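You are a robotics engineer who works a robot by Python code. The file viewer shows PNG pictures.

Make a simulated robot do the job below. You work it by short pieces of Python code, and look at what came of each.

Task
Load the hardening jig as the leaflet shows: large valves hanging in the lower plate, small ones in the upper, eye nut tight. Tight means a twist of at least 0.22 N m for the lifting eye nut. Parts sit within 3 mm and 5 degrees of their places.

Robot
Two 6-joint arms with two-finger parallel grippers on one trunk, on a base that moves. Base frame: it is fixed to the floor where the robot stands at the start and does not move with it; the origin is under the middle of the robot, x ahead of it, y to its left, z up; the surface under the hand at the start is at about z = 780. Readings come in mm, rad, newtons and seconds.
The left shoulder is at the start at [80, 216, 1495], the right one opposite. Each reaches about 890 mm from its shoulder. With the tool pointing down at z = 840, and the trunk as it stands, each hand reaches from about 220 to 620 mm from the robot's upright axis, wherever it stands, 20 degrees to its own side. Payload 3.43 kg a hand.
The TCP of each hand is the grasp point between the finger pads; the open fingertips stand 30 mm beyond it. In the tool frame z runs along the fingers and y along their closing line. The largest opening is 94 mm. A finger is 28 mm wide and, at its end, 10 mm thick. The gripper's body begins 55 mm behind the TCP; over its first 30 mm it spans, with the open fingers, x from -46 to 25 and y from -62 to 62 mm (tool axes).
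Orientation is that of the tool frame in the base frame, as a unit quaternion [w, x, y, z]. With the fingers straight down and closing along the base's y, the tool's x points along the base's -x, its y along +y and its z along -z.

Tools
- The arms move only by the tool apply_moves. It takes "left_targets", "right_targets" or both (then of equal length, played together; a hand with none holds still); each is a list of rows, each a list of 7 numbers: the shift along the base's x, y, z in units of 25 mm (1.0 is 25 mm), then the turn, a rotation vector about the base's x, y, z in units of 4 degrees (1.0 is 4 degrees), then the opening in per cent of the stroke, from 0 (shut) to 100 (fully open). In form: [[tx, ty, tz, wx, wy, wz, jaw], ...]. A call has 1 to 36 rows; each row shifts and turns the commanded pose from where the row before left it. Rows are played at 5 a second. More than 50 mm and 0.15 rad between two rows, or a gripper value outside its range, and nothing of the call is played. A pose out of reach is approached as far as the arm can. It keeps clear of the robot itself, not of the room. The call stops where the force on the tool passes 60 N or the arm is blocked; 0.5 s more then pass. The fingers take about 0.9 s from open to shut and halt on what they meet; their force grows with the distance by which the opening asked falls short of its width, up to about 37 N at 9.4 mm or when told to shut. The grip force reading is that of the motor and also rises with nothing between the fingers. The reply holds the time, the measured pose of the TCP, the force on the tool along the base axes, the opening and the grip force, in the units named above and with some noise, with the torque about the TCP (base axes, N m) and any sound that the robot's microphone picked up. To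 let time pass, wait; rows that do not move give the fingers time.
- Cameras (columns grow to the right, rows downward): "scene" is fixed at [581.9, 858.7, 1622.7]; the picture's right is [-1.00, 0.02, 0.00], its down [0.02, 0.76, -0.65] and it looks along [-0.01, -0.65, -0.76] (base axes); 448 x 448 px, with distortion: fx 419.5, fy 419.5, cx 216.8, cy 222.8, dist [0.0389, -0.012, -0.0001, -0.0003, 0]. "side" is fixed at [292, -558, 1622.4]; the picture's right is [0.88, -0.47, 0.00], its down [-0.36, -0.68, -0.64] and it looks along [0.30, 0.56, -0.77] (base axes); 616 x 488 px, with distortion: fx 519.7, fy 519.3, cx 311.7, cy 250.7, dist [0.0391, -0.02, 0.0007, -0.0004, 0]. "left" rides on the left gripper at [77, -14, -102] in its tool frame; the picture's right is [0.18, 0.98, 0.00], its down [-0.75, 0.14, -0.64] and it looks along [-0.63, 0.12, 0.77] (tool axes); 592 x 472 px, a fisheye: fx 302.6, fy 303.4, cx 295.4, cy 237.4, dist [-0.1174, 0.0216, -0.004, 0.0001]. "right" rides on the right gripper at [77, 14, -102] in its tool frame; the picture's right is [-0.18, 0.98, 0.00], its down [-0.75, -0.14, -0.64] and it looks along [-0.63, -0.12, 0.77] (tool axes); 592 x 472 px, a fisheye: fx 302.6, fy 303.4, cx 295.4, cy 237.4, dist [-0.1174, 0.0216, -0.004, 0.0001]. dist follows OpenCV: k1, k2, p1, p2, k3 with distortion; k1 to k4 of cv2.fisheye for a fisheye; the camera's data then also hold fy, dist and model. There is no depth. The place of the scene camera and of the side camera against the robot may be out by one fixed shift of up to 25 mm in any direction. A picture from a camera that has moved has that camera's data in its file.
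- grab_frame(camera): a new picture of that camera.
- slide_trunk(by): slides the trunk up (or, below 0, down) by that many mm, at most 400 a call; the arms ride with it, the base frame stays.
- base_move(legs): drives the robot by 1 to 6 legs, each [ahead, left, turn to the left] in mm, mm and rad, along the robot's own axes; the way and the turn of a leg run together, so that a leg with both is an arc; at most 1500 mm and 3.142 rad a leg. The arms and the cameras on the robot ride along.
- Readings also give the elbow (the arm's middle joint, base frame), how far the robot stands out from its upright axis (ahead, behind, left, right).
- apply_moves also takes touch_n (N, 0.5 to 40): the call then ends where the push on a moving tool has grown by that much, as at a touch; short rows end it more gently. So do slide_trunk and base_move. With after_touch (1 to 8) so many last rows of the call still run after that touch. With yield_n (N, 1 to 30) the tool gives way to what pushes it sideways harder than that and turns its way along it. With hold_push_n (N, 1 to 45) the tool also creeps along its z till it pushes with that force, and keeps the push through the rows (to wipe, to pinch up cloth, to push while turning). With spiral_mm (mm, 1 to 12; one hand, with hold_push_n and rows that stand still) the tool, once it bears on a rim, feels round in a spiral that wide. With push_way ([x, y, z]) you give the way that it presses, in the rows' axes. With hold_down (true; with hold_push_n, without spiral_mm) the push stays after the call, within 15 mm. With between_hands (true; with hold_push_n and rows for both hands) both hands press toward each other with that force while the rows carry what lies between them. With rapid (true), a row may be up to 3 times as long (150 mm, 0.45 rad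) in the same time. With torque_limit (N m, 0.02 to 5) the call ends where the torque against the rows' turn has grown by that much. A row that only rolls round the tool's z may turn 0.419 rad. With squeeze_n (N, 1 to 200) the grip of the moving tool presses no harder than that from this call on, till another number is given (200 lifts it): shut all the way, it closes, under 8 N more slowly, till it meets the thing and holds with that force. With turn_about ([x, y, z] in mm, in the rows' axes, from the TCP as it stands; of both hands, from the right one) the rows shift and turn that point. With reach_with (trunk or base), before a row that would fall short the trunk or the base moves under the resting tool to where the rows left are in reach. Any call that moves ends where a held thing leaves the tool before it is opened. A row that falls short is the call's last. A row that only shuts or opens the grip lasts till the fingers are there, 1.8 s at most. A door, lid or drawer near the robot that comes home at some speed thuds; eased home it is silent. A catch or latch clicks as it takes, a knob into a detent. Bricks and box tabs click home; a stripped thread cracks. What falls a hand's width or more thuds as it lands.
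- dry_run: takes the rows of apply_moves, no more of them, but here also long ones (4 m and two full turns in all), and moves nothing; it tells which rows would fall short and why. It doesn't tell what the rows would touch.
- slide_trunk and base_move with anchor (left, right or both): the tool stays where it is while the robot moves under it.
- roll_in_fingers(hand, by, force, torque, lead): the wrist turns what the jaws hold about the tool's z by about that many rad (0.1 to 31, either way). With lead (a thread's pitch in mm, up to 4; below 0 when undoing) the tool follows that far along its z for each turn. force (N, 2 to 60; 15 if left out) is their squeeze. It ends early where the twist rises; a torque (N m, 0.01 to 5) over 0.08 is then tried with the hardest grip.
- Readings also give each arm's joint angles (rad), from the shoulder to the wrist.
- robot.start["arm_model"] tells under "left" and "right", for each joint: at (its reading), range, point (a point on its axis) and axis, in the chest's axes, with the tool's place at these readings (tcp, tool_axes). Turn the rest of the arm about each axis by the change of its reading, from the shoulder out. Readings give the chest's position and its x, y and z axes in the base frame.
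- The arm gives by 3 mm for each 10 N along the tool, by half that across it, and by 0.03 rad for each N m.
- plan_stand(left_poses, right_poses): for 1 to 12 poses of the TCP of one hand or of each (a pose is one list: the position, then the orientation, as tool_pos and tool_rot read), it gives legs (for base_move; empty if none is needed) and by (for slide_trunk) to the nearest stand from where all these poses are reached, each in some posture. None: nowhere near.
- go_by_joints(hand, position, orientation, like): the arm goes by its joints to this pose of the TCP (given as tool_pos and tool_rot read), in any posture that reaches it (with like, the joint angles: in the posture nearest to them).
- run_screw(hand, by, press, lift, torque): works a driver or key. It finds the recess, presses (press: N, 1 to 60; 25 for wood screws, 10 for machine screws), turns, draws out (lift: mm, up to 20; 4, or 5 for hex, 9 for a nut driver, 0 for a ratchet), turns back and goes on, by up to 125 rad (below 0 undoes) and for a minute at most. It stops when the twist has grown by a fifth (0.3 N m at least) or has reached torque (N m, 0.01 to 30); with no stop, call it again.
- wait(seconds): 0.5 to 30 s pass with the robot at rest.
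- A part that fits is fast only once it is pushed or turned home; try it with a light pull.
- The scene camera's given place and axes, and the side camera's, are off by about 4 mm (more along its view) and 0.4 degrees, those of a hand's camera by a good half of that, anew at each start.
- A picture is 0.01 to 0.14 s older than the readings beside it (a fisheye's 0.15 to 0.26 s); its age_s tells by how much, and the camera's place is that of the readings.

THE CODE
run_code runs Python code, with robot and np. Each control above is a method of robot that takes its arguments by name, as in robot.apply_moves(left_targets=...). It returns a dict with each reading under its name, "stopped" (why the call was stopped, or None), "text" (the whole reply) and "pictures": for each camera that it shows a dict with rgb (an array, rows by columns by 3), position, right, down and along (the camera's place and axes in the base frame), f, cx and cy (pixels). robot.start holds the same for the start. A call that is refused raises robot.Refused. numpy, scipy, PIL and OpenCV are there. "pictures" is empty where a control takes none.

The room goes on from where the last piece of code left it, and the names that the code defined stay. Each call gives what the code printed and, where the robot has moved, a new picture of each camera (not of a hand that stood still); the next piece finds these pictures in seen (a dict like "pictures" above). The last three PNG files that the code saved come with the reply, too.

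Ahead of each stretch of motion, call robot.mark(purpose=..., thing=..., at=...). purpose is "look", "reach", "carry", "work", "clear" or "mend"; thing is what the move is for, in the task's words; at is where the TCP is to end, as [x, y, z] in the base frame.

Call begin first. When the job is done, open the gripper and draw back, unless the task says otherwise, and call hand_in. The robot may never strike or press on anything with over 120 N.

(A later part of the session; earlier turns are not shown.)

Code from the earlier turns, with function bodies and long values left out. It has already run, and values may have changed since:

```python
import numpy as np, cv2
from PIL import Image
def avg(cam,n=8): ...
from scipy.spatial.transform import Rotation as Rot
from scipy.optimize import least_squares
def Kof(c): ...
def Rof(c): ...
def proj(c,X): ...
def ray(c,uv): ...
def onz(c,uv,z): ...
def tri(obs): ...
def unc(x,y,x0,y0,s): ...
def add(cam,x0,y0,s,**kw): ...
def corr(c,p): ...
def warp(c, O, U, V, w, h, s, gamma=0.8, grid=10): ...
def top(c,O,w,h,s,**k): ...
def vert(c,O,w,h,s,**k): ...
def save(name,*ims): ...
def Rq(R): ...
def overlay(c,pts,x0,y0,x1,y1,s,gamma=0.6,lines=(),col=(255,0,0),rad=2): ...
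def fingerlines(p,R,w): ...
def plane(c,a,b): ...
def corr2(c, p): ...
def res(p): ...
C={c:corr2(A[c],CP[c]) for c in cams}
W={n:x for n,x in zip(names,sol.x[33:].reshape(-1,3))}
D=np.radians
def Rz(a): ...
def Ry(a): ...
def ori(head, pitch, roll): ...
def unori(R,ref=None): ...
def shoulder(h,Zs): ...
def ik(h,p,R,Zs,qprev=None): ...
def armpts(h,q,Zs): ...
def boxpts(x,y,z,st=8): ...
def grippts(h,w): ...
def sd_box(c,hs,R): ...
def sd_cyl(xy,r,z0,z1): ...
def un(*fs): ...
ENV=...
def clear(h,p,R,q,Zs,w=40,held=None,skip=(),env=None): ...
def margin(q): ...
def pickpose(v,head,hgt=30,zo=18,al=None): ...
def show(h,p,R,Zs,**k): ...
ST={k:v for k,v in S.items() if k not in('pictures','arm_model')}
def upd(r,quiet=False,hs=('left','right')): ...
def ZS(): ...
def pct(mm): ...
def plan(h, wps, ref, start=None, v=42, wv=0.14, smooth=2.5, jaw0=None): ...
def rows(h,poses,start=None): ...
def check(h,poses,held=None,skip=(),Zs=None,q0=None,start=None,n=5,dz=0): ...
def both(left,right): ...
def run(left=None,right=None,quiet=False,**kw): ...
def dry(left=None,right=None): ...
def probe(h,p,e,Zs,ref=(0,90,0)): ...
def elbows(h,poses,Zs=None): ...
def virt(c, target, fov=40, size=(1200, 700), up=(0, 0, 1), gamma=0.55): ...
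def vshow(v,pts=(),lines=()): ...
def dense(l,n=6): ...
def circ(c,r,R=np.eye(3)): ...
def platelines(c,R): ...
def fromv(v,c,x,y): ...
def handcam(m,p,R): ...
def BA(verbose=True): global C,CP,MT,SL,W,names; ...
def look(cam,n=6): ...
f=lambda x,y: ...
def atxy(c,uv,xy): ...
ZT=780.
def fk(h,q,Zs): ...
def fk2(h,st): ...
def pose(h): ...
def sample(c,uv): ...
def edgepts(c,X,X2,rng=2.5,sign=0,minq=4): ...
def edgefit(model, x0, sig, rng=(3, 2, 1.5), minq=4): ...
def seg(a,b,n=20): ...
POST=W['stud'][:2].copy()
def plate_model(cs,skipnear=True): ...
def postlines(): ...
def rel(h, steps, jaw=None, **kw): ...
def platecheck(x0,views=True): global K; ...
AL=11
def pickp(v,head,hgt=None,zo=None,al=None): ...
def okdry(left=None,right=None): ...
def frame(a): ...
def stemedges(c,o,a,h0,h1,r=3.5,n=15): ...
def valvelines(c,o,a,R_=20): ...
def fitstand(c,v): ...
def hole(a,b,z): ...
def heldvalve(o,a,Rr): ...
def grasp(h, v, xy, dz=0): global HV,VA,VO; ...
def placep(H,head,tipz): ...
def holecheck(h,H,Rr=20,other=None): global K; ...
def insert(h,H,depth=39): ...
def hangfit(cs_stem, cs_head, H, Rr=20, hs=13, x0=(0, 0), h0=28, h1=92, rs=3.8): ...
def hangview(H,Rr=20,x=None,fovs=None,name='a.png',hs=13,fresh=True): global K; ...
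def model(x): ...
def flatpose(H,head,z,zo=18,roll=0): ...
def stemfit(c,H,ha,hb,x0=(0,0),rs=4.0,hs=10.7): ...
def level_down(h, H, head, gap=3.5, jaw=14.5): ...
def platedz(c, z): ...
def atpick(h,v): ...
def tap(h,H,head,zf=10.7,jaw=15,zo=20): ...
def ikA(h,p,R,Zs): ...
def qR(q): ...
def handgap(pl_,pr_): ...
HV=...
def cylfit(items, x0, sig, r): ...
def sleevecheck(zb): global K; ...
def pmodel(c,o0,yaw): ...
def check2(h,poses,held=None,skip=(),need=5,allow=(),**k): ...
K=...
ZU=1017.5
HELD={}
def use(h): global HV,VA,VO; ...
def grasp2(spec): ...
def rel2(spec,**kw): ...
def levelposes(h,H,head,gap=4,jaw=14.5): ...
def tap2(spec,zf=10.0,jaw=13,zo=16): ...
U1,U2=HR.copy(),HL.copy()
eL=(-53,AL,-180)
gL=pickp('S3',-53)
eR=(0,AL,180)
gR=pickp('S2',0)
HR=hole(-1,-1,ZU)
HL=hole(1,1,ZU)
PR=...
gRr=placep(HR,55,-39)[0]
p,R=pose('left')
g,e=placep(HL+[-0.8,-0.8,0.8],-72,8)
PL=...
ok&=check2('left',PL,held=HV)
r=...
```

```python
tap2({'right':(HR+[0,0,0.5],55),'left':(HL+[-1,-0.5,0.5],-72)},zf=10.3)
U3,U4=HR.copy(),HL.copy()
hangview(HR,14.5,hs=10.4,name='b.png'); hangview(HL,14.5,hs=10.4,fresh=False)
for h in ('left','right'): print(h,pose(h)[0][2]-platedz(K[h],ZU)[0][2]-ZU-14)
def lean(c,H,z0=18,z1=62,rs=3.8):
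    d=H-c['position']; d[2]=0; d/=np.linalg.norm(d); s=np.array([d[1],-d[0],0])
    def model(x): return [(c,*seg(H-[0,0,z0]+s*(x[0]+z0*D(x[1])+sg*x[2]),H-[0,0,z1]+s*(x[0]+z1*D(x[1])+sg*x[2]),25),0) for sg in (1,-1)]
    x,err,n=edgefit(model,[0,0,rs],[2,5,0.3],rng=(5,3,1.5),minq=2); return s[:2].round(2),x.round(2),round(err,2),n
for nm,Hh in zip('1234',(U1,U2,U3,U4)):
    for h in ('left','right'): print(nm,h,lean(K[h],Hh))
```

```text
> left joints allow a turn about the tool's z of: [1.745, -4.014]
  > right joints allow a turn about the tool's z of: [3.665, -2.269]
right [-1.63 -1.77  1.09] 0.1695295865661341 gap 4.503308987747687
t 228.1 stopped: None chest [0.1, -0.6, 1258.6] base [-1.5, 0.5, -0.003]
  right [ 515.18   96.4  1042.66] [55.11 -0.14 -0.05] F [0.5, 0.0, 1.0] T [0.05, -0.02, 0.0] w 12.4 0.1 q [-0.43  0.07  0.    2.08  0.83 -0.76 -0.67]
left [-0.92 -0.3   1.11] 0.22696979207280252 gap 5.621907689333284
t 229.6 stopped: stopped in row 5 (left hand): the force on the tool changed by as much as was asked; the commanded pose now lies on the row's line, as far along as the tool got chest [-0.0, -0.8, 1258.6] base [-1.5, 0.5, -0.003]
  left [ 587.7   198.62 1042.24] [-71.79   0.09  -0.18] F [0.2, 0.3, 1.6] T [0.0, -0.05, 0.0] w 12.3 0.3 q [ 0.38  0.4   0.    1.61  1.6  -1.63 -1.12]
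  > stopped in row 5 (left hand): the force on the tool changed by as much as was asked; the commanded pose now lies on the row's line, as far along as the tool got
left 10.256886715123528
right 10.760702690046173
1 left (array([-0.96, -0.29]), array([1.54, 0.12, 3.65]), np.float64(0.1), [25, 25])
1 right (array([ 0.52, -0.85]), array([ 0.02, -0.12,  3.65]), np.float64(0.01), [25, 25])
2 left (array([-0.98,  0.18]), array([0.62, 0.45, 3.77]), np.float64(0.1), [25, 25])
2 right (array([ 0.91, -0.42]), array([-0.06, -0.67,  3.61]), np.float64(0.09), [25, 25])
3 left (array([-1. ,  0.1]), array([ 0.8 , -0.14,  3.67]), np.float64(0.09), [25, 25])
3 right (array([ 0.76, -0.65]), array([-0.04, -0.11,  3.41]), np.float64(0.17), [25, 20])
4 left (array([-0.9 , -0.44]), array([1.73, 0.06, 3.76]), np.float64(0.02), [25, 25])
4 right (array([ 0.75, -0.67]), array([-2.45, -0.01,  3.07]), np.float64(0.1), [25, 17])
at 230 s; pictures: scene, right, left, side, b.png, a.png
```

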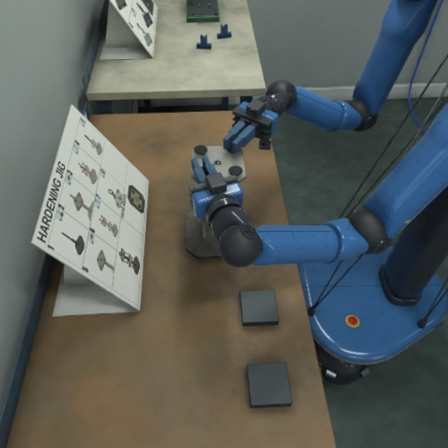

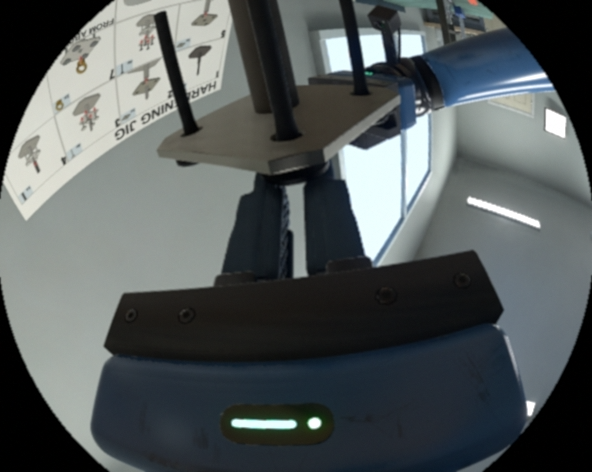

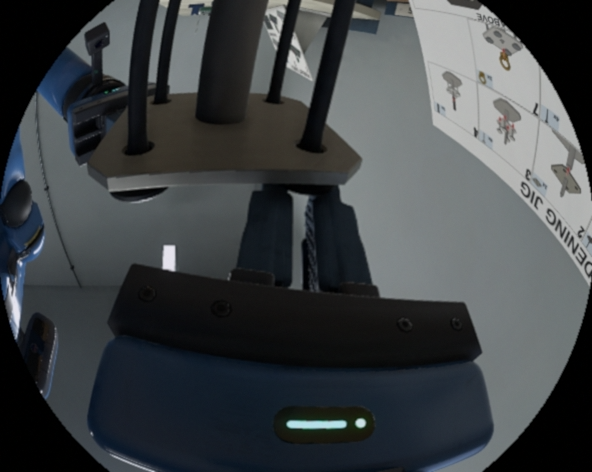

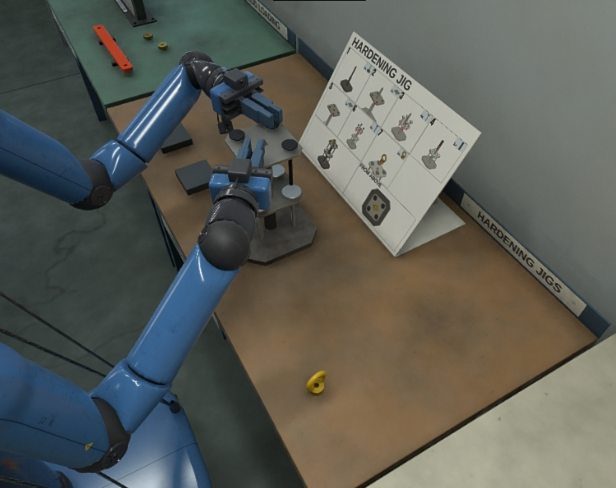

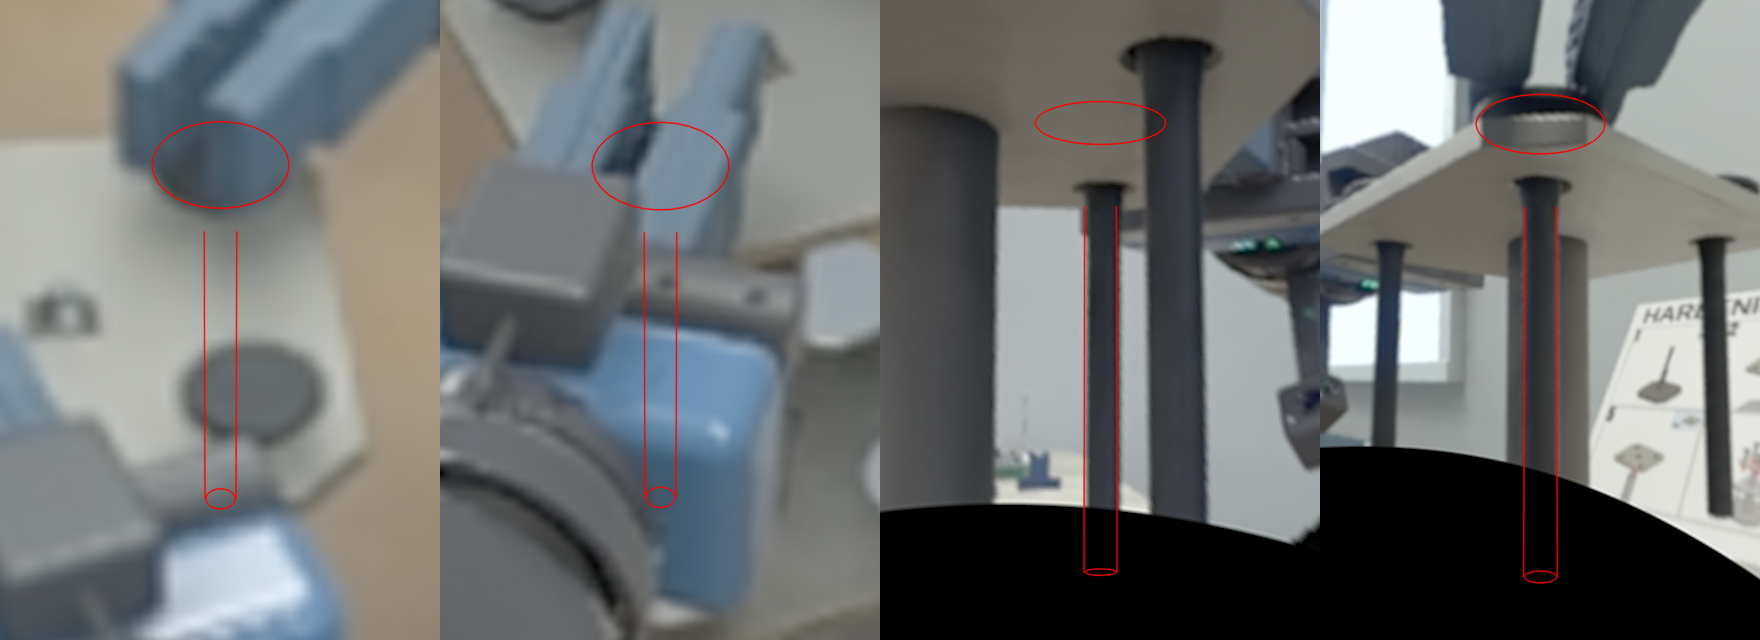

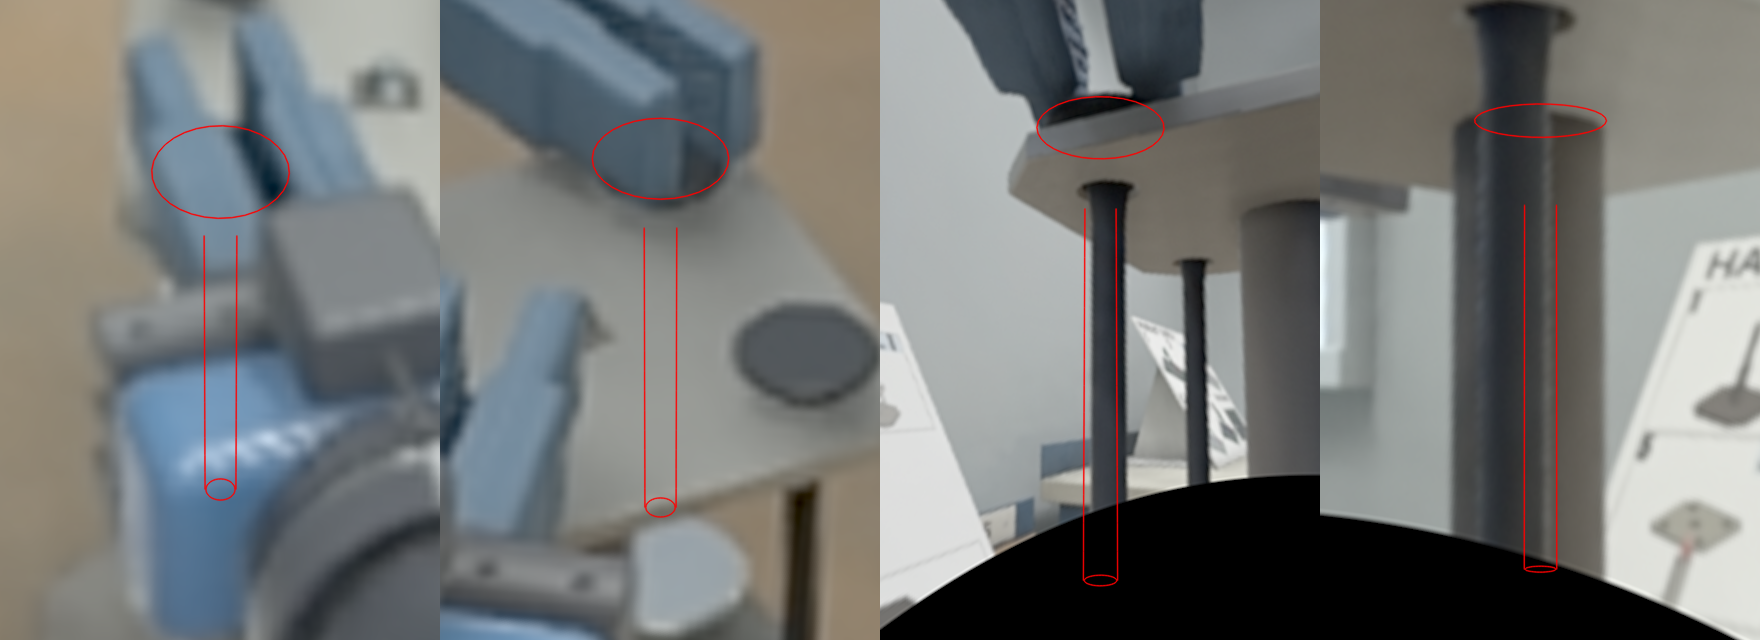

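```python
for n_,Hh in (('u3',U3),('u4',U4)): ENV[n_]=un(sd_cyl(Hh,14.5,1020,1028),sd_cyl(Hh,4.5,928,1028))
def yellow(c): 
    I=c['flt']; return ((I[...,0]+I[...,1])/2-I[...,2])/((I[...,0]+I[...,1])/2+8)
def nutsdf(P_,o,yaw,g,tilt=(0,0)):
    rc,hc,Rr,rt,zc=g; Rn=Rot.from_rotvec([D(tilt[0]),D(tilt[1]),0]).as_matrix()@Rz(D(yaw)); Q=(P_-o)@Rn
    q=np.stack([np.hypot(Q[...,0],Q[...,1])-rc,np.abs(Q[...,2]-hc/2)-hc/2],-1); d1=np.linalg.norm(np.maximum(q,0),axis=-1)+np.minimum(q.max(-1),0)
    d2=np.hypot(np.hypot(Q[...,0],Q[...,2]-zc)-Rr,Q[...,1])-rt
    return np.minimum(d1,d2)
def nutrays(c,o):
    u=proj(c,np.array(o)+[0,0,25])[0]; L=np.linalg.norm(c['position']-o); hw=int(42*c['f']/L)+3
    x0,y0=max(0,int(u[0])-hw),max(0,int(u[1])-hw); Y=yellow(c)[y0:y0+2*hw,x0:x0+2*hw]; Y=cv2.resize(Y.astype(np.float32),None,fx=8,fy=8,interpolation=cv2.INTER_CUBIC)
    th=(np.median(Y)+np.percentile(Y,95))/2; cs,_=cv2.findContours((Y>th).astype(np.uint8),cv2.RETR_EXTERNAL,cv2.CHAIN_APPROX_NONE)
    k=max(cs,key=len)[:,0]; k=k[::max(1,len(k)//60)]; uv=(k+0.5)/8-0.5+[x0,y0]
    d=np.array([ray(c,q) for q in uv]); L=np.linalg.norm(c['position']-o-[0,0,25]); return c['position']+d[:,None]*np.arange(L-40,L+40,0.4)[None,:,None]
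o0=np.array([*W['nut'][:2],ZT]); RY=[nutrays(c,o0) for c in (C['scene'],C['side'],C['right'])]
def res(x): return np.concatenate([nutsdf(P_,np.array([x[0],x[1],ZT]),x[2],(x[3],14.3,x[4],x[5],x[6])).min(1) for P_ in RY])
s=least_squares(res,[*o0[:2],22,13,16,4,28],loss='soft_l1',f_scale=0.4); print(s.x,np.abs(s.fun).mean()); NX=s.x
def nutlines(o,yaw,g):
    rc,hc,Rr,rt,zc=g; Rn=Rz(D(yaw))@np.array([[1,0,0],[0,0,-1],[0,1,0.]]); o=np.array(o,float)
    return [circ(o,rc),circ(o+[0,0,hc],rc),circ(o+[0,0,hc],4),circ(o+[0,0,zc],Rr,Rn)]
NG=(NX[3],14.3,NX[4],NX[5],NX[6]); NO=np.array([NX[0],NX[1],ZT])
save('a.png',*[vshow(virt(c,NO+[0,0,22],fov=2*np.degrees(np.arctan(35/np.linalg.norm(c['position']-NO))),size=(560,560),gamma=.9),lines=nutlines(NO,NX[2],NG)) for c in (C['scene'],C['side'],C['right'])])
for Zs in (1400,1440,1480): print(Zs,ikA('right',np.array([*POST,1075]),ori(0,90,0),Zs),ikA('right',np.array([*NO[:2],832]),ori(NX[2],90,0),Zs))
p,R=pose('left')
PL=plan('left',[(p+[-1,3,20],(-72,0,0),13,12),(p+[-18,55,38],(-68,2,0),25,22),([470,335,1085],(-45,20,0),50)],(-72,0,0),smooth=2,v=30)
p,R=pose('right')
PR=plan('right',[(p+[-2,-3,20],(55,0,0),13,12),(p+[-15,-50,25],(50,5,0),20,22),([485,-190,925],(26,60,0),36)],(55,0,0),smooth=2,v=34)
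print(check2('left',PL),check2('right',PR),elbows('left',PL)[:,1].min(),elbows('right',PR)[:,1].max(),okdry(PL,PR))
for Zs in (1300,1370,1440,1480): print(ikA('left',*PL[-1][:2],Zs),elbows('left',PL[-1:],Zs),ikA('right',*PR[-1][:2],Zs),elbows('right',PR[-1:],Zs))
```

```text
[ 471.91 -225.79   12.21   13.66   16.52    4.72   30.84] 0.43738796854972706
1400 [-0.65  0.84  0.    1.14 -0.   -1.98  0.65] [ 0.03  0.1   0.    1.57  0.   -1.67 -0.24]
1440 [-0.65  0.81  0.    1.08 -0.   -1.89  0.65] [ 0.03  0.11  0.    1.43  0.   -1.54 -0.24]
1480 [-0.65  0.78  0.    1.    0.   -1.78  0.65] [ 0.03  0.13  0.    1.27  0.   -1.41 -0.24]
left rows 11 margin 0.16 min|q6| 1.63 max dq [0.06 0.04 0.   0.12 0.06 0.04 0.07] end [ 0.79  0.29  0.    2.21  1.36 -1.85 -0.67]
    [(1.7, 'finger', 'u4', 0), (11.6, 'finger', 'up', 0), (21.1, 'finger', 'post', 0), (24.1, 'finger', 'slv', 0), (31.8, 'body', 'up', 0)]
right rows 15 margin 0.11 min|q6| 0.77 max dq [0.05 0.02 0.   0.06 0.06 0.12 0.05] end [ 0.06  0.08  0.    2.29  0.26 -1.89 -0.37]
    [(1.9, 'finger', 'u3', 0), (11.9, 'finger', 'up', 0), (29.2, 'finger', 'post', 0), (30.4, 'finger', 'slv', 0), (35.9, 'finger', 'u1', 0)]
True True 281.32809916284975 -188.66574345141075 True
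[ 0.79  0.21  0.    2.16  1.32 -1.82 -0.8 ] [[158.98 295.15 953.33]] [ 0.06  0.01  0.    2.22  0.25 -1.76 -0.41] [[ 119.28 -217.93  937.82]]
[ 0.79  0.1   0.    2.05  1.28 -1.76 -1.02] [[ 131.87  267.84 1013.19]] [ 0.06 -0.08  0.    2.07  0.25 -1.53 -0.47] [[  88.64 -216.03 1005.8 ]]
[ 0.79  0.03  0.    1.89  1.24 -1.69 -1.24] [[ 114.93  250.78 1079.07]] [ 0.06 -0.12  0.    1.89  0.26 -1.31 -0.52] [[  74.81 -215.17 1075.74]]
[ 0.79  0.01  0.    1.79  1.23 -1.65 -1.35] [[ 109.97  245.79 1118.18]] [ 0.06 -0.12  0.    1.76  0.27 -1.19 -0.56] [[  73.96 -215.12 1115.75]]
at 230 s; pictures: scene, side, a.png
```

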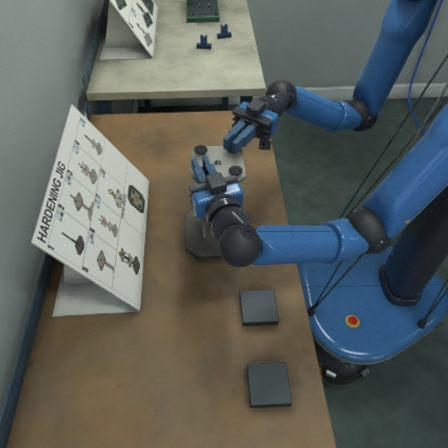

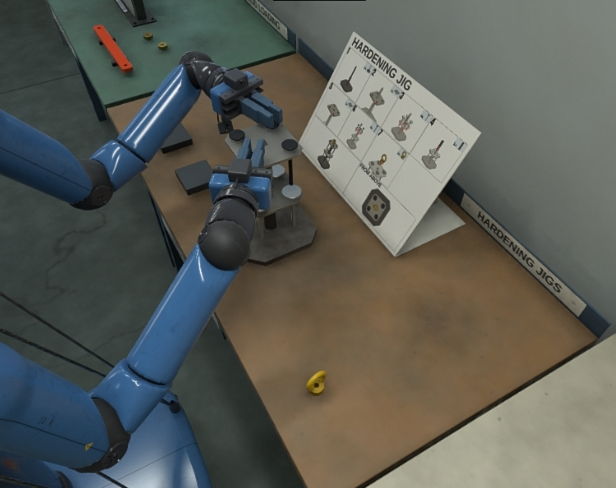

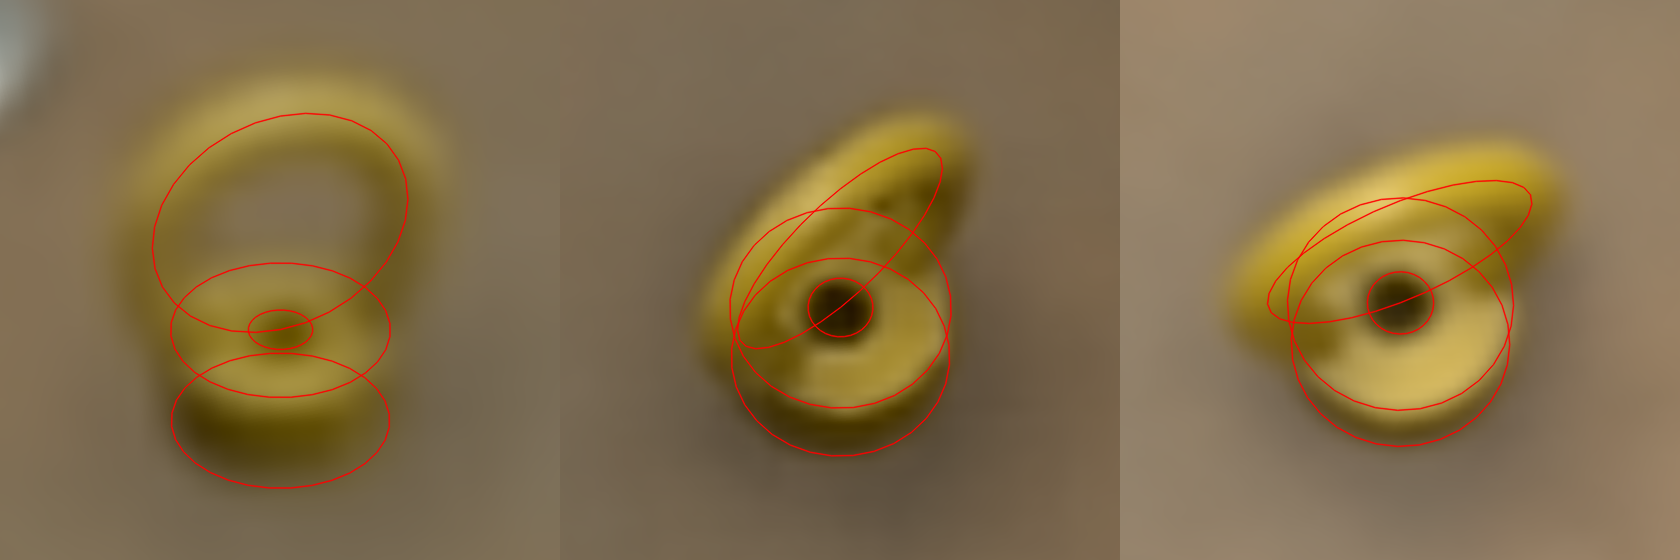

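```python
print(pose('left')[0],pose('right')[0],ZS())
print(len(PL),len(PR))
for p in PR: print(np.round(p[0],0), np.round(unori(p[1]),0), p[2])
print()
for p in PL: print(np.round(p[0],0), np.round(unori(p[1]),0), p[2])
print(ST.keys())
print(NG,NX,NO)
```

```text
[ 587.7   198.62 1042.24] [ 515.14   96.17 1042.48] 1258.8
11 15
[ 515.   96. 1045.] [55. -0. -0.] 13.0
[ 514.   94. 1053.] [55.  0. -0.] 13.045197622248395
[ 511.   87. 1061.] [54.  1. -0.] 14.031707968078543
[ 507.   71. 1065.] [53.  2.  0.] 16.305526357598794
[ 502.   50. 1064.] [50.  5.  0.] 19.058272722326613
[ 499.   26. 1055.] [48. 10.  0.] 21.334743619610013
[ 497.   -1. 1039.] [45. 16. -0.] 23.216429582102442
[ 495.  -29. 1022.] [42. 22. -0.] 25.060537210387224
[ 494.  -56. 1006.] [40. 29.  0.] 26.904644838672002
[492. -83. 990.] [37. 35.  0.] 28.74875246695678
[ 490. -110.  973.] [34. 41. -0.] 30.592860095241566
[ 488. -137.  957.] [31. 48. -0.] 32.43696772352634
[ 487. -164.  940.] [29. 54. -0.] 34.26438428779833
[ 485. -183.  929.] [27. 58. -0.] 35.533274561809904
[ 485. -190.  925.] [26. 60. -0.] 36.0

[ 588.  199. 1045.] [-72.   0.  -0.] 13.0
[ 587.  201. 1053.] [-72.   0.  -0.] 13.102757858933153
[ 584.  209. 1063.] [-71.   0.  -0.] 14.737085021377023
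[ 579.  225. 1070.] [-70.   1.  -0.] 18.34701791802837
[ 572.  244. 1076.] [-68.   2.  -0.] 22.861853902769916
[ 557.  263. 1080.] [-65.   4.   0.] 27.871890353049398
[ 536.  281. 1082.] [-60.   8.  -0.] 33.380199906086325
[ 514.  299. 1083.] [-55.  12.   0.] 38.99105534513583
[ 492.  317. 1084.] [-50.  16.   0.] 44.57354195442068
[ 476.  330. 1085.] [-46.  19.   0.] 48.546325127567094
[ 470.  335. 1085.] [-45.  20.  -0.] 50.0
dict_keys(['stopped', 'text', 'clock', 'left_tool_pos', 'left_tool_rot', 'left_force', 'left_torque', 'left_grip_width', 'left_finger_force', 'left_joint angles', 'left_elbow', 'right_tool_pos', 'right_tool_rot', 'right_force', 'right_torque', 'right_grip_width', 'right_finger_force', 'right_joint angles', 'right_elbow', 'trunk travel left (down, up)', 'robot x, y, heading', 'stands out', 'chest position', 'chest axes', "left joints allow a turn about the tool's z of", "right joints allow a turn about the tool's z of", 'left_mean force', 'right_mean force', 'stopped in row 8 (left hand)', 'stopped in row 27 (left hand)', 'stopped in row 2 (right hand)', 'stopped in row 5 (left hand)', 'stopped in row 29 (right hand)', 'stopped in row 7 (left hand)', 'stopped in row 5 (right hand)'])
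(np.float64(13.656642551474656), 14.3, np.float64(16.520619820770328), np.float64(4.719842548988675), np.float64(30.83661321572444)) [ 471.91 -225.79   12.21   13.66   16.52    4.72   30.84] [ 471.91 -225.79  780.  ]
at 230 s; pictures: none, as the robot has not moved
```

```python
robot.mark(purpose='reach',thing='lifting eye nut',at=[471.9,-225.8,830])
r=run(PL,PR)
if not r['stopped']:
    upd(robot.slide_trunk(by=1480-ZS(),anchor='both'))
print(ZS(),ST['trunk travel left (down, up)'])
```

```text
t 233.2 stopped: None chest [0.2, -0.7, 1258.6] base [-1.5, 0.5, -0.003]
  left [ 470.71  336.56 1086.89] [-44.92  19.97   0.29] F [0.2, -1.1, -0.3] T [-0.01, 0.0, -0.02] w 44.9 0.0 q [ 0.79  0.3   0.    2.2   1.36 -1.85 -0.67]
  right [ 484.78 -189.68  925.07] [25.75 59.8  -0.16] F [0.7, -0.3, 0.5] T [0.0, -0.02, 0.0] w 32.0 0.1 q [ 0.06  0.08  0.    2.29  0.26 -1.89 -0.37]
  > left joints allow a turn about the tool's z of: [2.269, -3.665]
  > right joints allow a turn about the tool's z of: [3.316, -2.618]
t 236.9 stopped: None chest [-0.1, 0.2, 1478.2] base [-1.5, 0.5, -0.003]
  left [ 469.69  337.12 1086.6 ] [-44.99  19.98   0.29] F [0.7, 0.0, -0.2] T [0.05, 0.04, 0.03] w 44.9 0.0 q [ 0.79  0.02  0.    1.79  1.23 -1.66 -1.35]
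  right [ 484.75 -189.17  923.95] [26.04 59.93  0.08] F [-0.4, 0.0, -0.3] T [-0.02, -0.01, 0.01] w 32.0 0.1 q [ 0.06 -0.12  0.    1.76  0.27 -1.19 -0.55]
1478.4 [-812.0, 28.0]
at 237 s; pictures: scene, right, left, side
```

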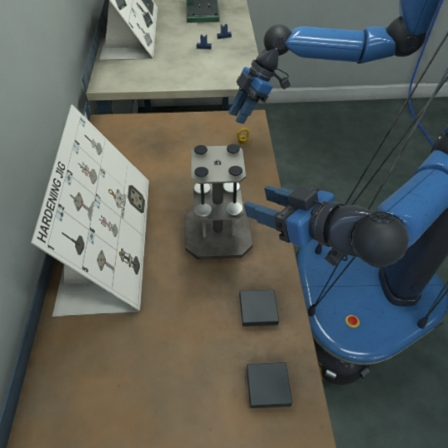

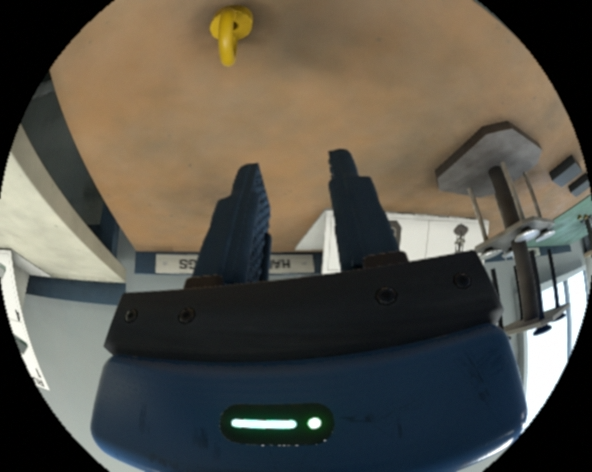

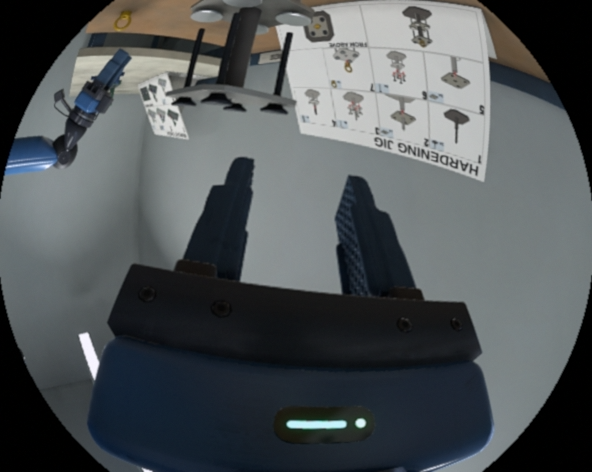

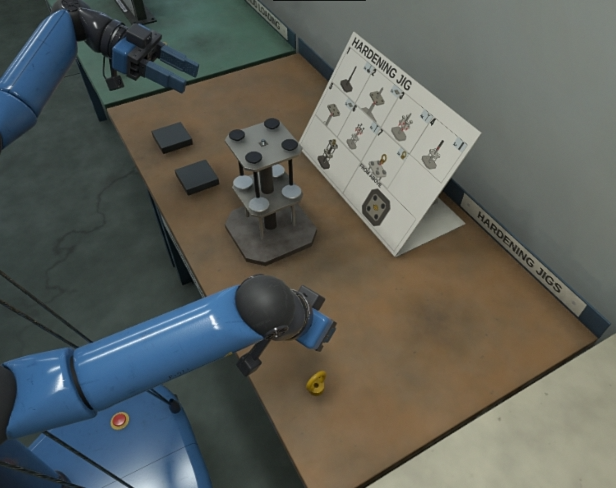

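```python
from scipy.optimize import least_squares
cR=look('right');cS=look('side');cC=look('scene');cL=look('left')
ims=[]
for c in (cR,cS,cC):
    L=np.linalg.norm(c['position']-NO); v=virt(c,NO+[0,0,25],fov=np.degrees(2*np.arctan(45/L)),size=(520,560),gamma=0.8)
    ims.append(vshow(v,lines=nutlines(NO,NX[2],NG)))
save('a.png',*ims)
raysR=nutrays(cR,NO); raysS=nutrays(cS,NO); raysC=nutrays(cC,NO)
def res(x):
    g=(x[3],x[4],x[5],x[6],x[7]); o=np.array([x[0],x[1],780.])
    return np.r_[nutsdf(raysR,o,x[2],g).min(1)*2,nutsdf(raysS,o+[x[8],x[9],0],x[2],g).min(1),nutsdf(raysC,o+[x[10],x[11],0],x[2],g).min(1)*0.5]
s=least_squares(res,np.r_[NO[:2],NX[2],NG,0,0,0,0],loss='soft_l1',diff_step=None,x_scale=1)
print(np.round(s.x,2),np.std(s.fun))
x=s.x; ims=[]
for c,o in ((cR,[0,0]),(cS,x[8:10]),(cC,x[10:12])):
    L=np.linalg.norm(c['position']-NO); v=virt(c,NO+[0,0,25],fov=np.degrees(2*np.arctan(45/L)),size=(520,560),gamma=0.8)
    ims.append(vshow(v,lines=nutlines(np.r_[x[:2]+o,780],x[2],x[3:8])))
save('b.png',*ims)
ims=[]
for c in (cR,cS,cC):
    L=np.linalg.norm(c['position']-NO); v=virt(c,NO+[0,0,25],fov=np.degrees(2*np.arctan(45/L)),size=(520,560),gamma=0.8)
    ims.append(vshow(v))
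save('c.png',*ims)
```

```text
[ 471.51 -225.99   10.67   14.08   13.45   16.53    4.35   28.41    0.3     1.42    0.61   -0.81] 0.37742614764094684
at 237 s; pictures: a.png, b.png, c.png
```

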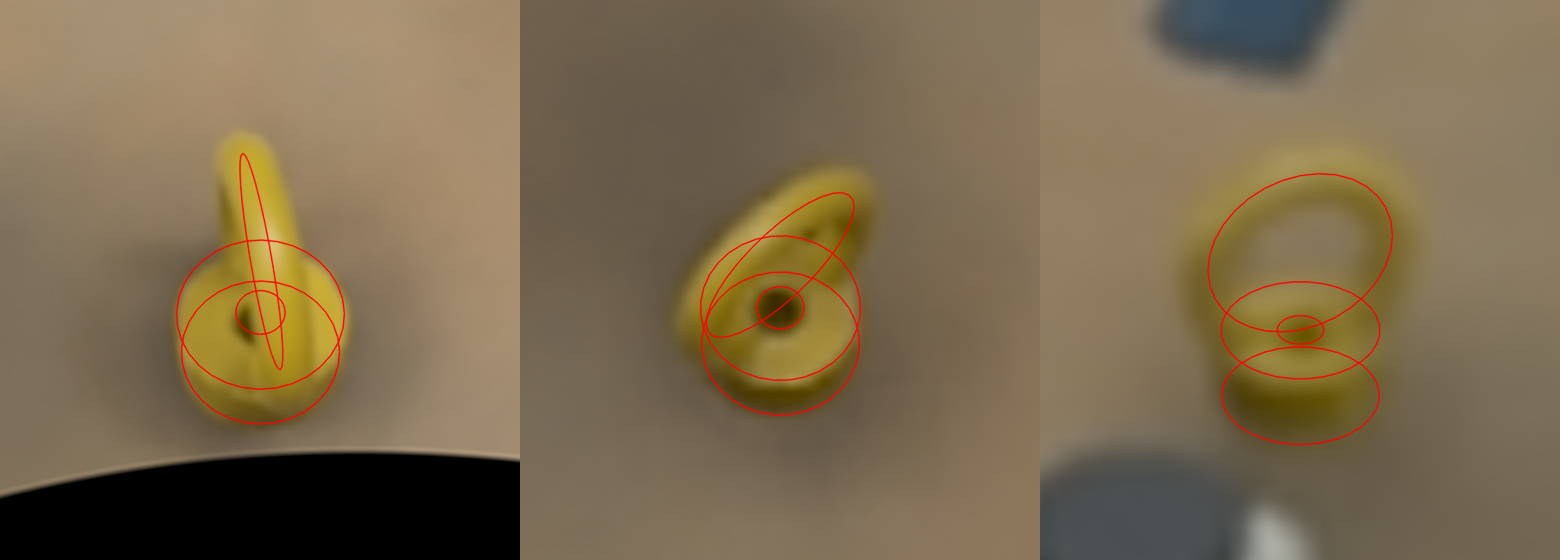

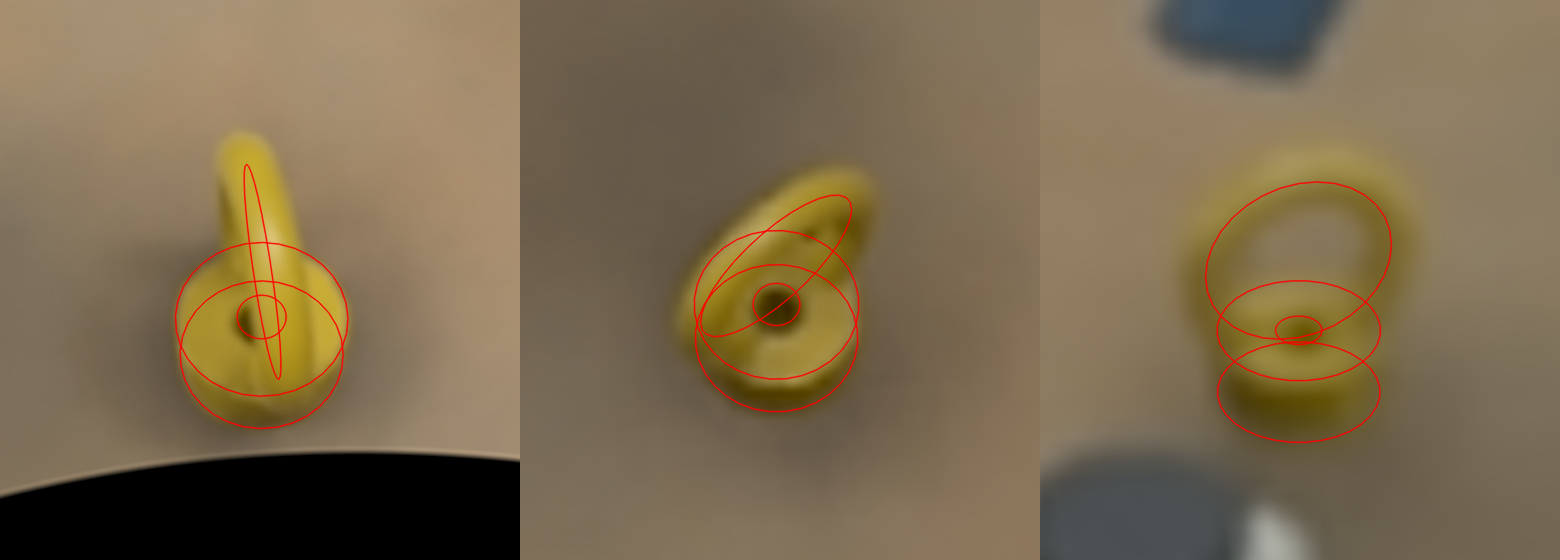

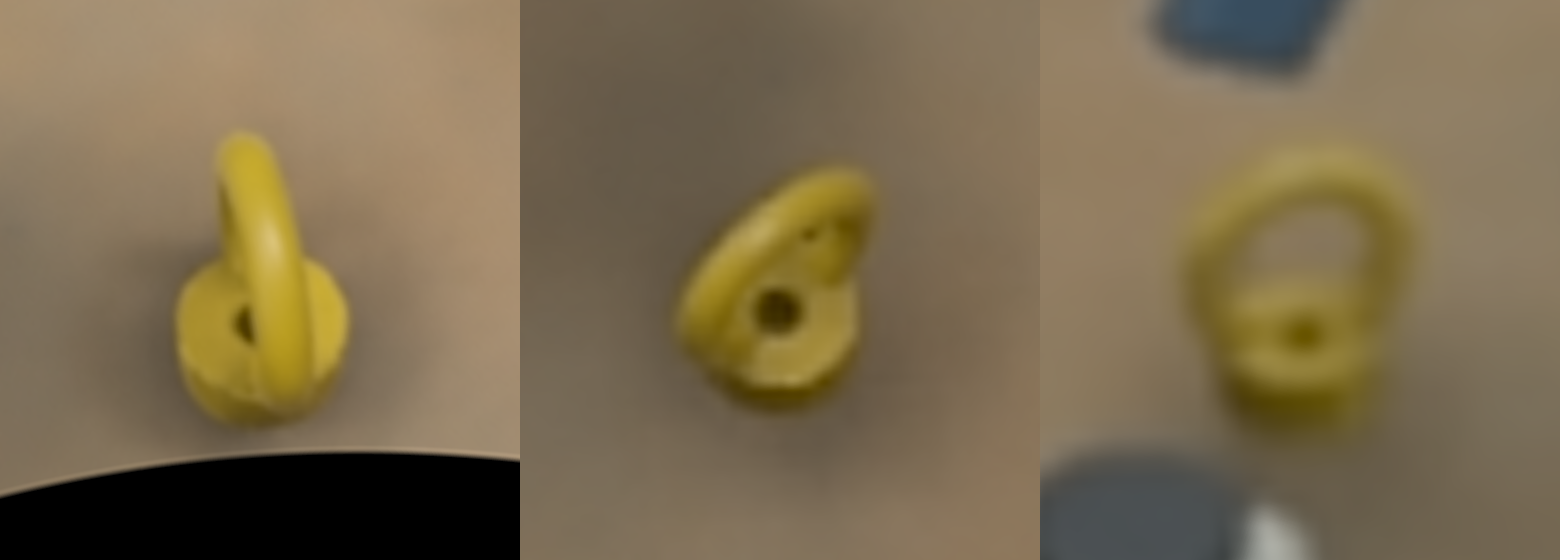

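```python
NO=np.array([471.6,-225.9,780.]); NY=11.0; NG=(14.0,12.5,16.5,4.4,29.0)
G=np.array([NO[0],NO[1],828.])
PR=plan('right',[(G+[0,0,62],(NY,90,0),36),(G+[0,0,30],(NY,90,0),36,22),(G,(NY,90,0),36,12)],(26,60,0))
for p in PR: print(np.round(p[0],0), np.round(Rot.from_matrix(p[1]@ori(NY,90,0).T).as_rotvec(degrees=True),0), p[2])
print(check2('right',PR,skip=('nut',)),okdry(None,PR))
for hd in (11,60,100,140,180,190,200):
    print(hd,ikA('right',np.array([558.6,147.5,1075.]),ori(hd,90,0),ZS()))
```

```text
[ 484. -191.  922.] [  9. -27.  14.] 36.0
[ 482. -196.  918.] [  7. -24.  12.] 36.0
[ 480. -204.  911.] [  5. -18.   9.] 36.0
[ 477. -212.  903.] [  3. -11.   6.] 36.0
[ 474. -220.  893.] [ 1. -5.  3.] 36.0
[ 472. -224.  880.] [ 0. -1.  1.] 36.0
[ 472. -226.  863.] [0. 0. 0.] 36.0
[ 472. -226.  848.] [0. 0. 0.] 36.0
[ 472. -226.  837.] [0. 0. 0.] 36.0
[ 472. -226.  831.] [0. 0. 0.] 36.0
[ 472. -226.  828.] [0. 0. 0.] 36.0
right rows 11 margin 0.46 min|q6| 1.19 max dq [0.01 0.05 0.   0.08 0.07 0.1  0.08] end [ 0.03  0.13  0.    1.26 -0.   -1.4  -0.22]
    [(18.0, 'finger', 'table', 10), (103.0, 'body', 'table', 10), (136.0, 'cam', 'table', 10), (143.6, 'body', 'table2', 10), (155.1, 'finger', 'table2', 10)]
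True True
11 [-0.65  0.78  0.    1.   -0.   -1.79  0.46]
60 [-0.65  0.78  0.    1.   -0.   -1.79 -0.4 ]
100 [-0.65  0.78  0.    1.   -0.   -1.79 -1.1 ]
140 [-0.65  0.78  0.    1.    0.   -1.79 -1.79]
180 [-0.65  0.78  0.    1.    0.   -1.79 -2.49]
190 [-0.65  0.78  0.    1.    0.   -1.79 -2.67]
200 [-0.65  0.78  0.    1.    0.   -1.79 -2.84]
at 237 s; pictures: scene, side
```

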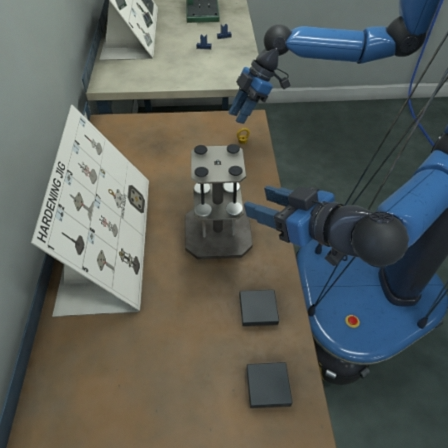

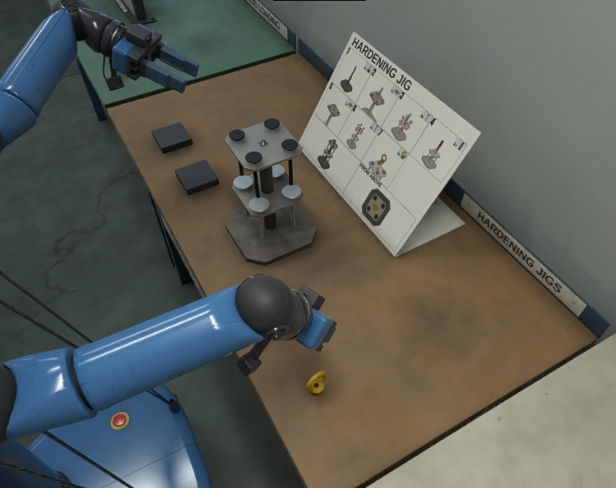

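```python
robot.mark(purpose='reach',thing='lifting eye nut',at=[float(a) for a in G])
r=run(None,PR)
cR=look('right');cS=look('side');cC=look('scene')
p,R=pose('right'); ims=[];im2=[]
for c in (cR,cS,cC):
    L=np.linalg.norm(c['position']-NO); v=virt(c,NO+[0,0,25],fov=np.degrees(2*np.arctan(45/L)),size=(520,560),gamma=0.8)
    ims.append(vshow(v,lines=nutlines(NO,NY,NG)+fingerlines(p,R,ST['right_grip_width']))); im2.append(vshow(v))
save('a.png',*ims); save('b.png',*im2)
```

```text
t 239.4 stopped: None chest [0.0, 0.2, 1478.1] base [-1.5, 0.5, -0.003]
  right [ 472.31 -225.51  828.84] [-56.96  89.99 -68.03] F [-1.1, 0.6, -0.9] T [-0.01, -0.01, 0.01] w 32.0 0.1 q [ 0.03  0.14  0.    1.26  0.   -1.4  -0.22]
  > right joints allow a turn about the tool's z of: [3.142, -2.793]
at 239 s; pictures: scene, right, side, a.png, b.png
```

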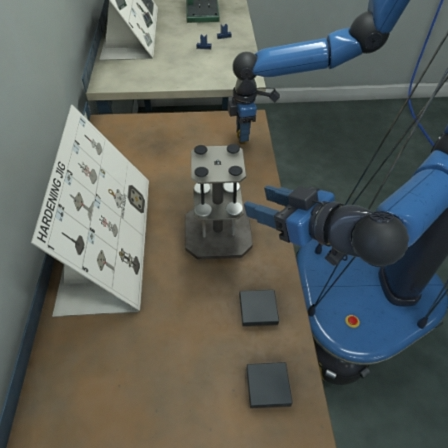

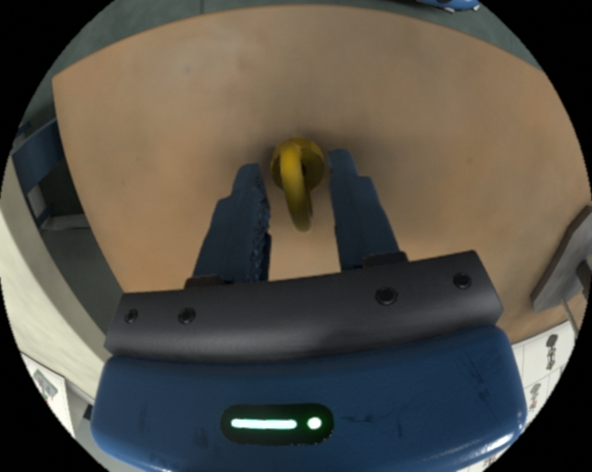

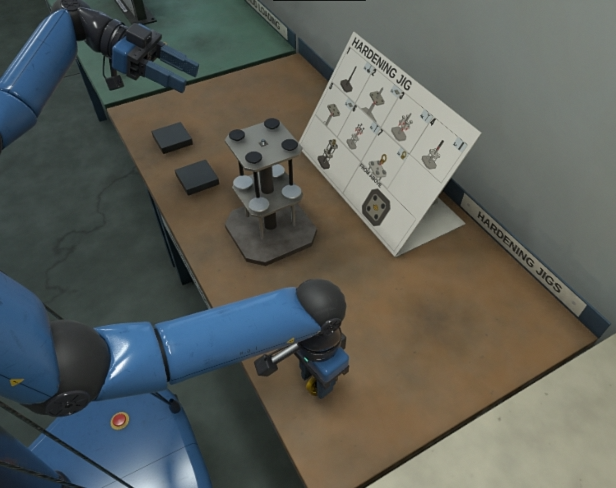

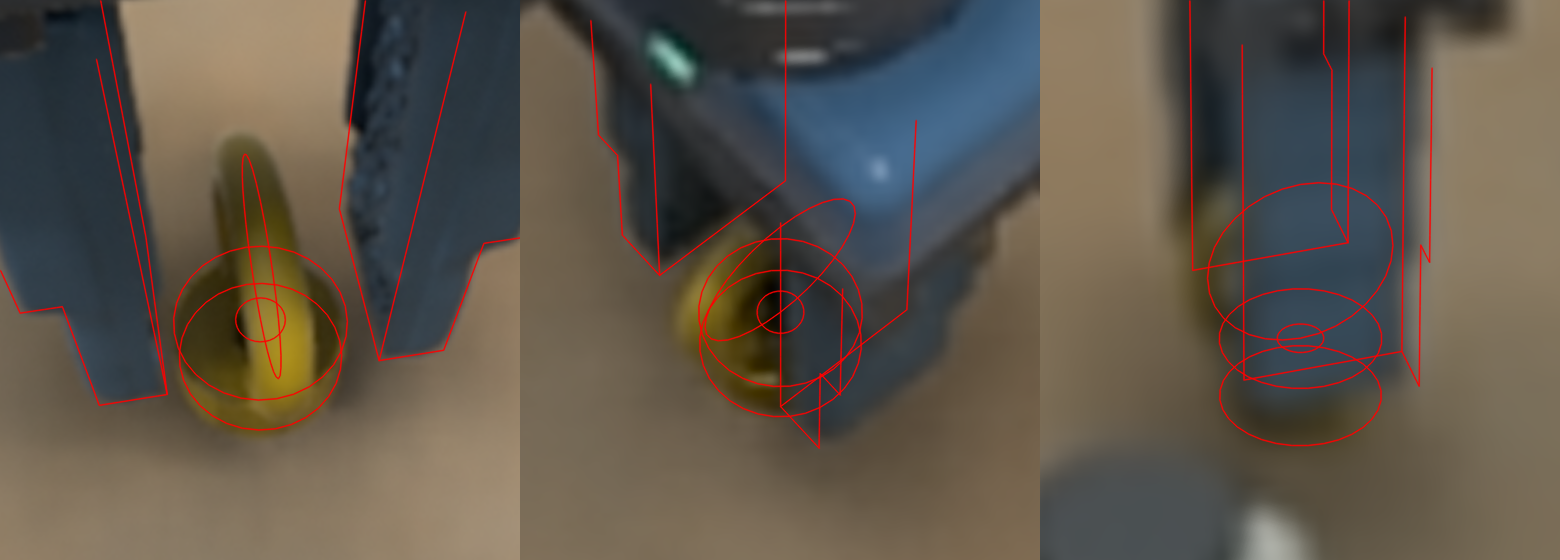

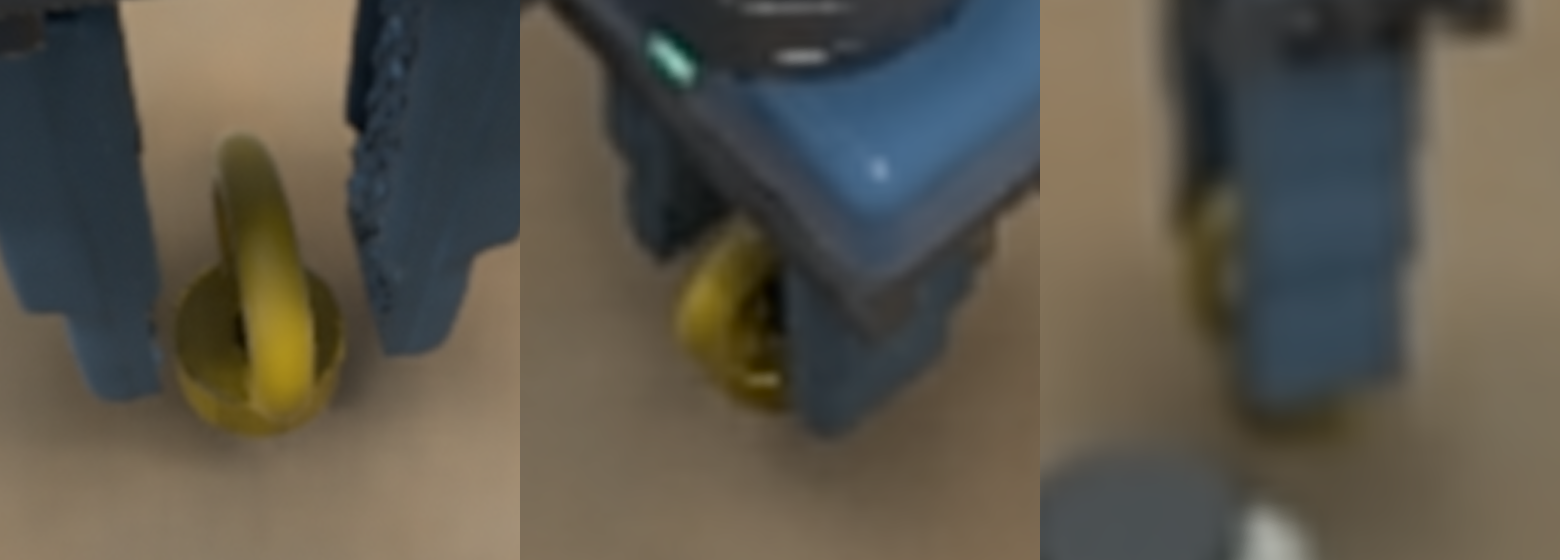

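```python
def yel2(c):
    I=c['flt']; return (I[...,1]-I[...,2])/(I[...,1]+5)
def nutrays2(c,o,th=None,n=80,ret=False):
    u=proj(c,np.array(o)+[0,0,25])[0]; L=np.linalg.norm(c['position']-o); hw=int(42*c['f']/L)+3
    x0,y0=max(0,int(u[0])-hw),max(0,int(u[1])-hw); Y=yellow(c)[y0:y0+2*hw,x0:x0+2*hw]; Y=cv2.resize(Y.astype(np.float32),None,fx=8,fy=8,interpolation=cv2.INTER_CUBIC)
    th=th or (np.median(Y)+np.percentile(Y,95))/2; cs,_=cv2.findContours((Y>th).astype(np.uint8),cv2.RETR_EXTERNAL,cv2.CHAIN_APPROX_NONE)
    k=max(cs,key=len)[:,0]; k=k[::max(1,len(k)//n)]; uv=(k+0.5)/8-0.5+[x0,y0]
    d=np.array([ray(c,q) for q in uv]); L=np.linalg.norm(c['position']-o-[0,0,25]); return c['position']+d[:,None]*np.arange(L-40,L+40,0.4)[None,:,None]
raysR2=nutrays2(cR,NO)
def res(x):
    g=(x[3],x[4],x[5],x[6],x[7]); o=np.array([x[0],x[1],780.])
    return np.r_[nutsdf(raysR2,o,x[2],g).min(1)*2,nutsdf(raysR,o+[x[12],x[13],0],x[2],g).min(1)*2,nutsdf(raysS,o+[x[8],x[9],0],x[2],g).min(1),nutsdf(raysC,o+[x[10],x[11],0],x[2],g).min(1)*0.5]
s=least_squares(res,np.r_[NO[:2],NY,NG,0,0,0,0,0,0],loss='soft_l1'); x=s.x
print(np.round(x,2),np.std(s.fun))
o=np.r_[x[:2],780]; print('in tool',(o-p)@R)
v=virt(cR,NO+[0,0,25],fov=36,size=(900,900),gamma=0.8)
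save('a.png',vshow(v,lines=nutlines(o,x[2],x[3:8])+[raysR2[:,100]]+fingerlines(p,R,32)))
```

```text
[ 469.77 -225.67   10.1    13.81   12.95   16.6     4.19   27.74    2.13    1.22    2.26   -1.71    1.77   -0.27] 0.9027191365163487
in tool [ 2.53  0.34 48.84]
at 239 s; pictures: a.png
```

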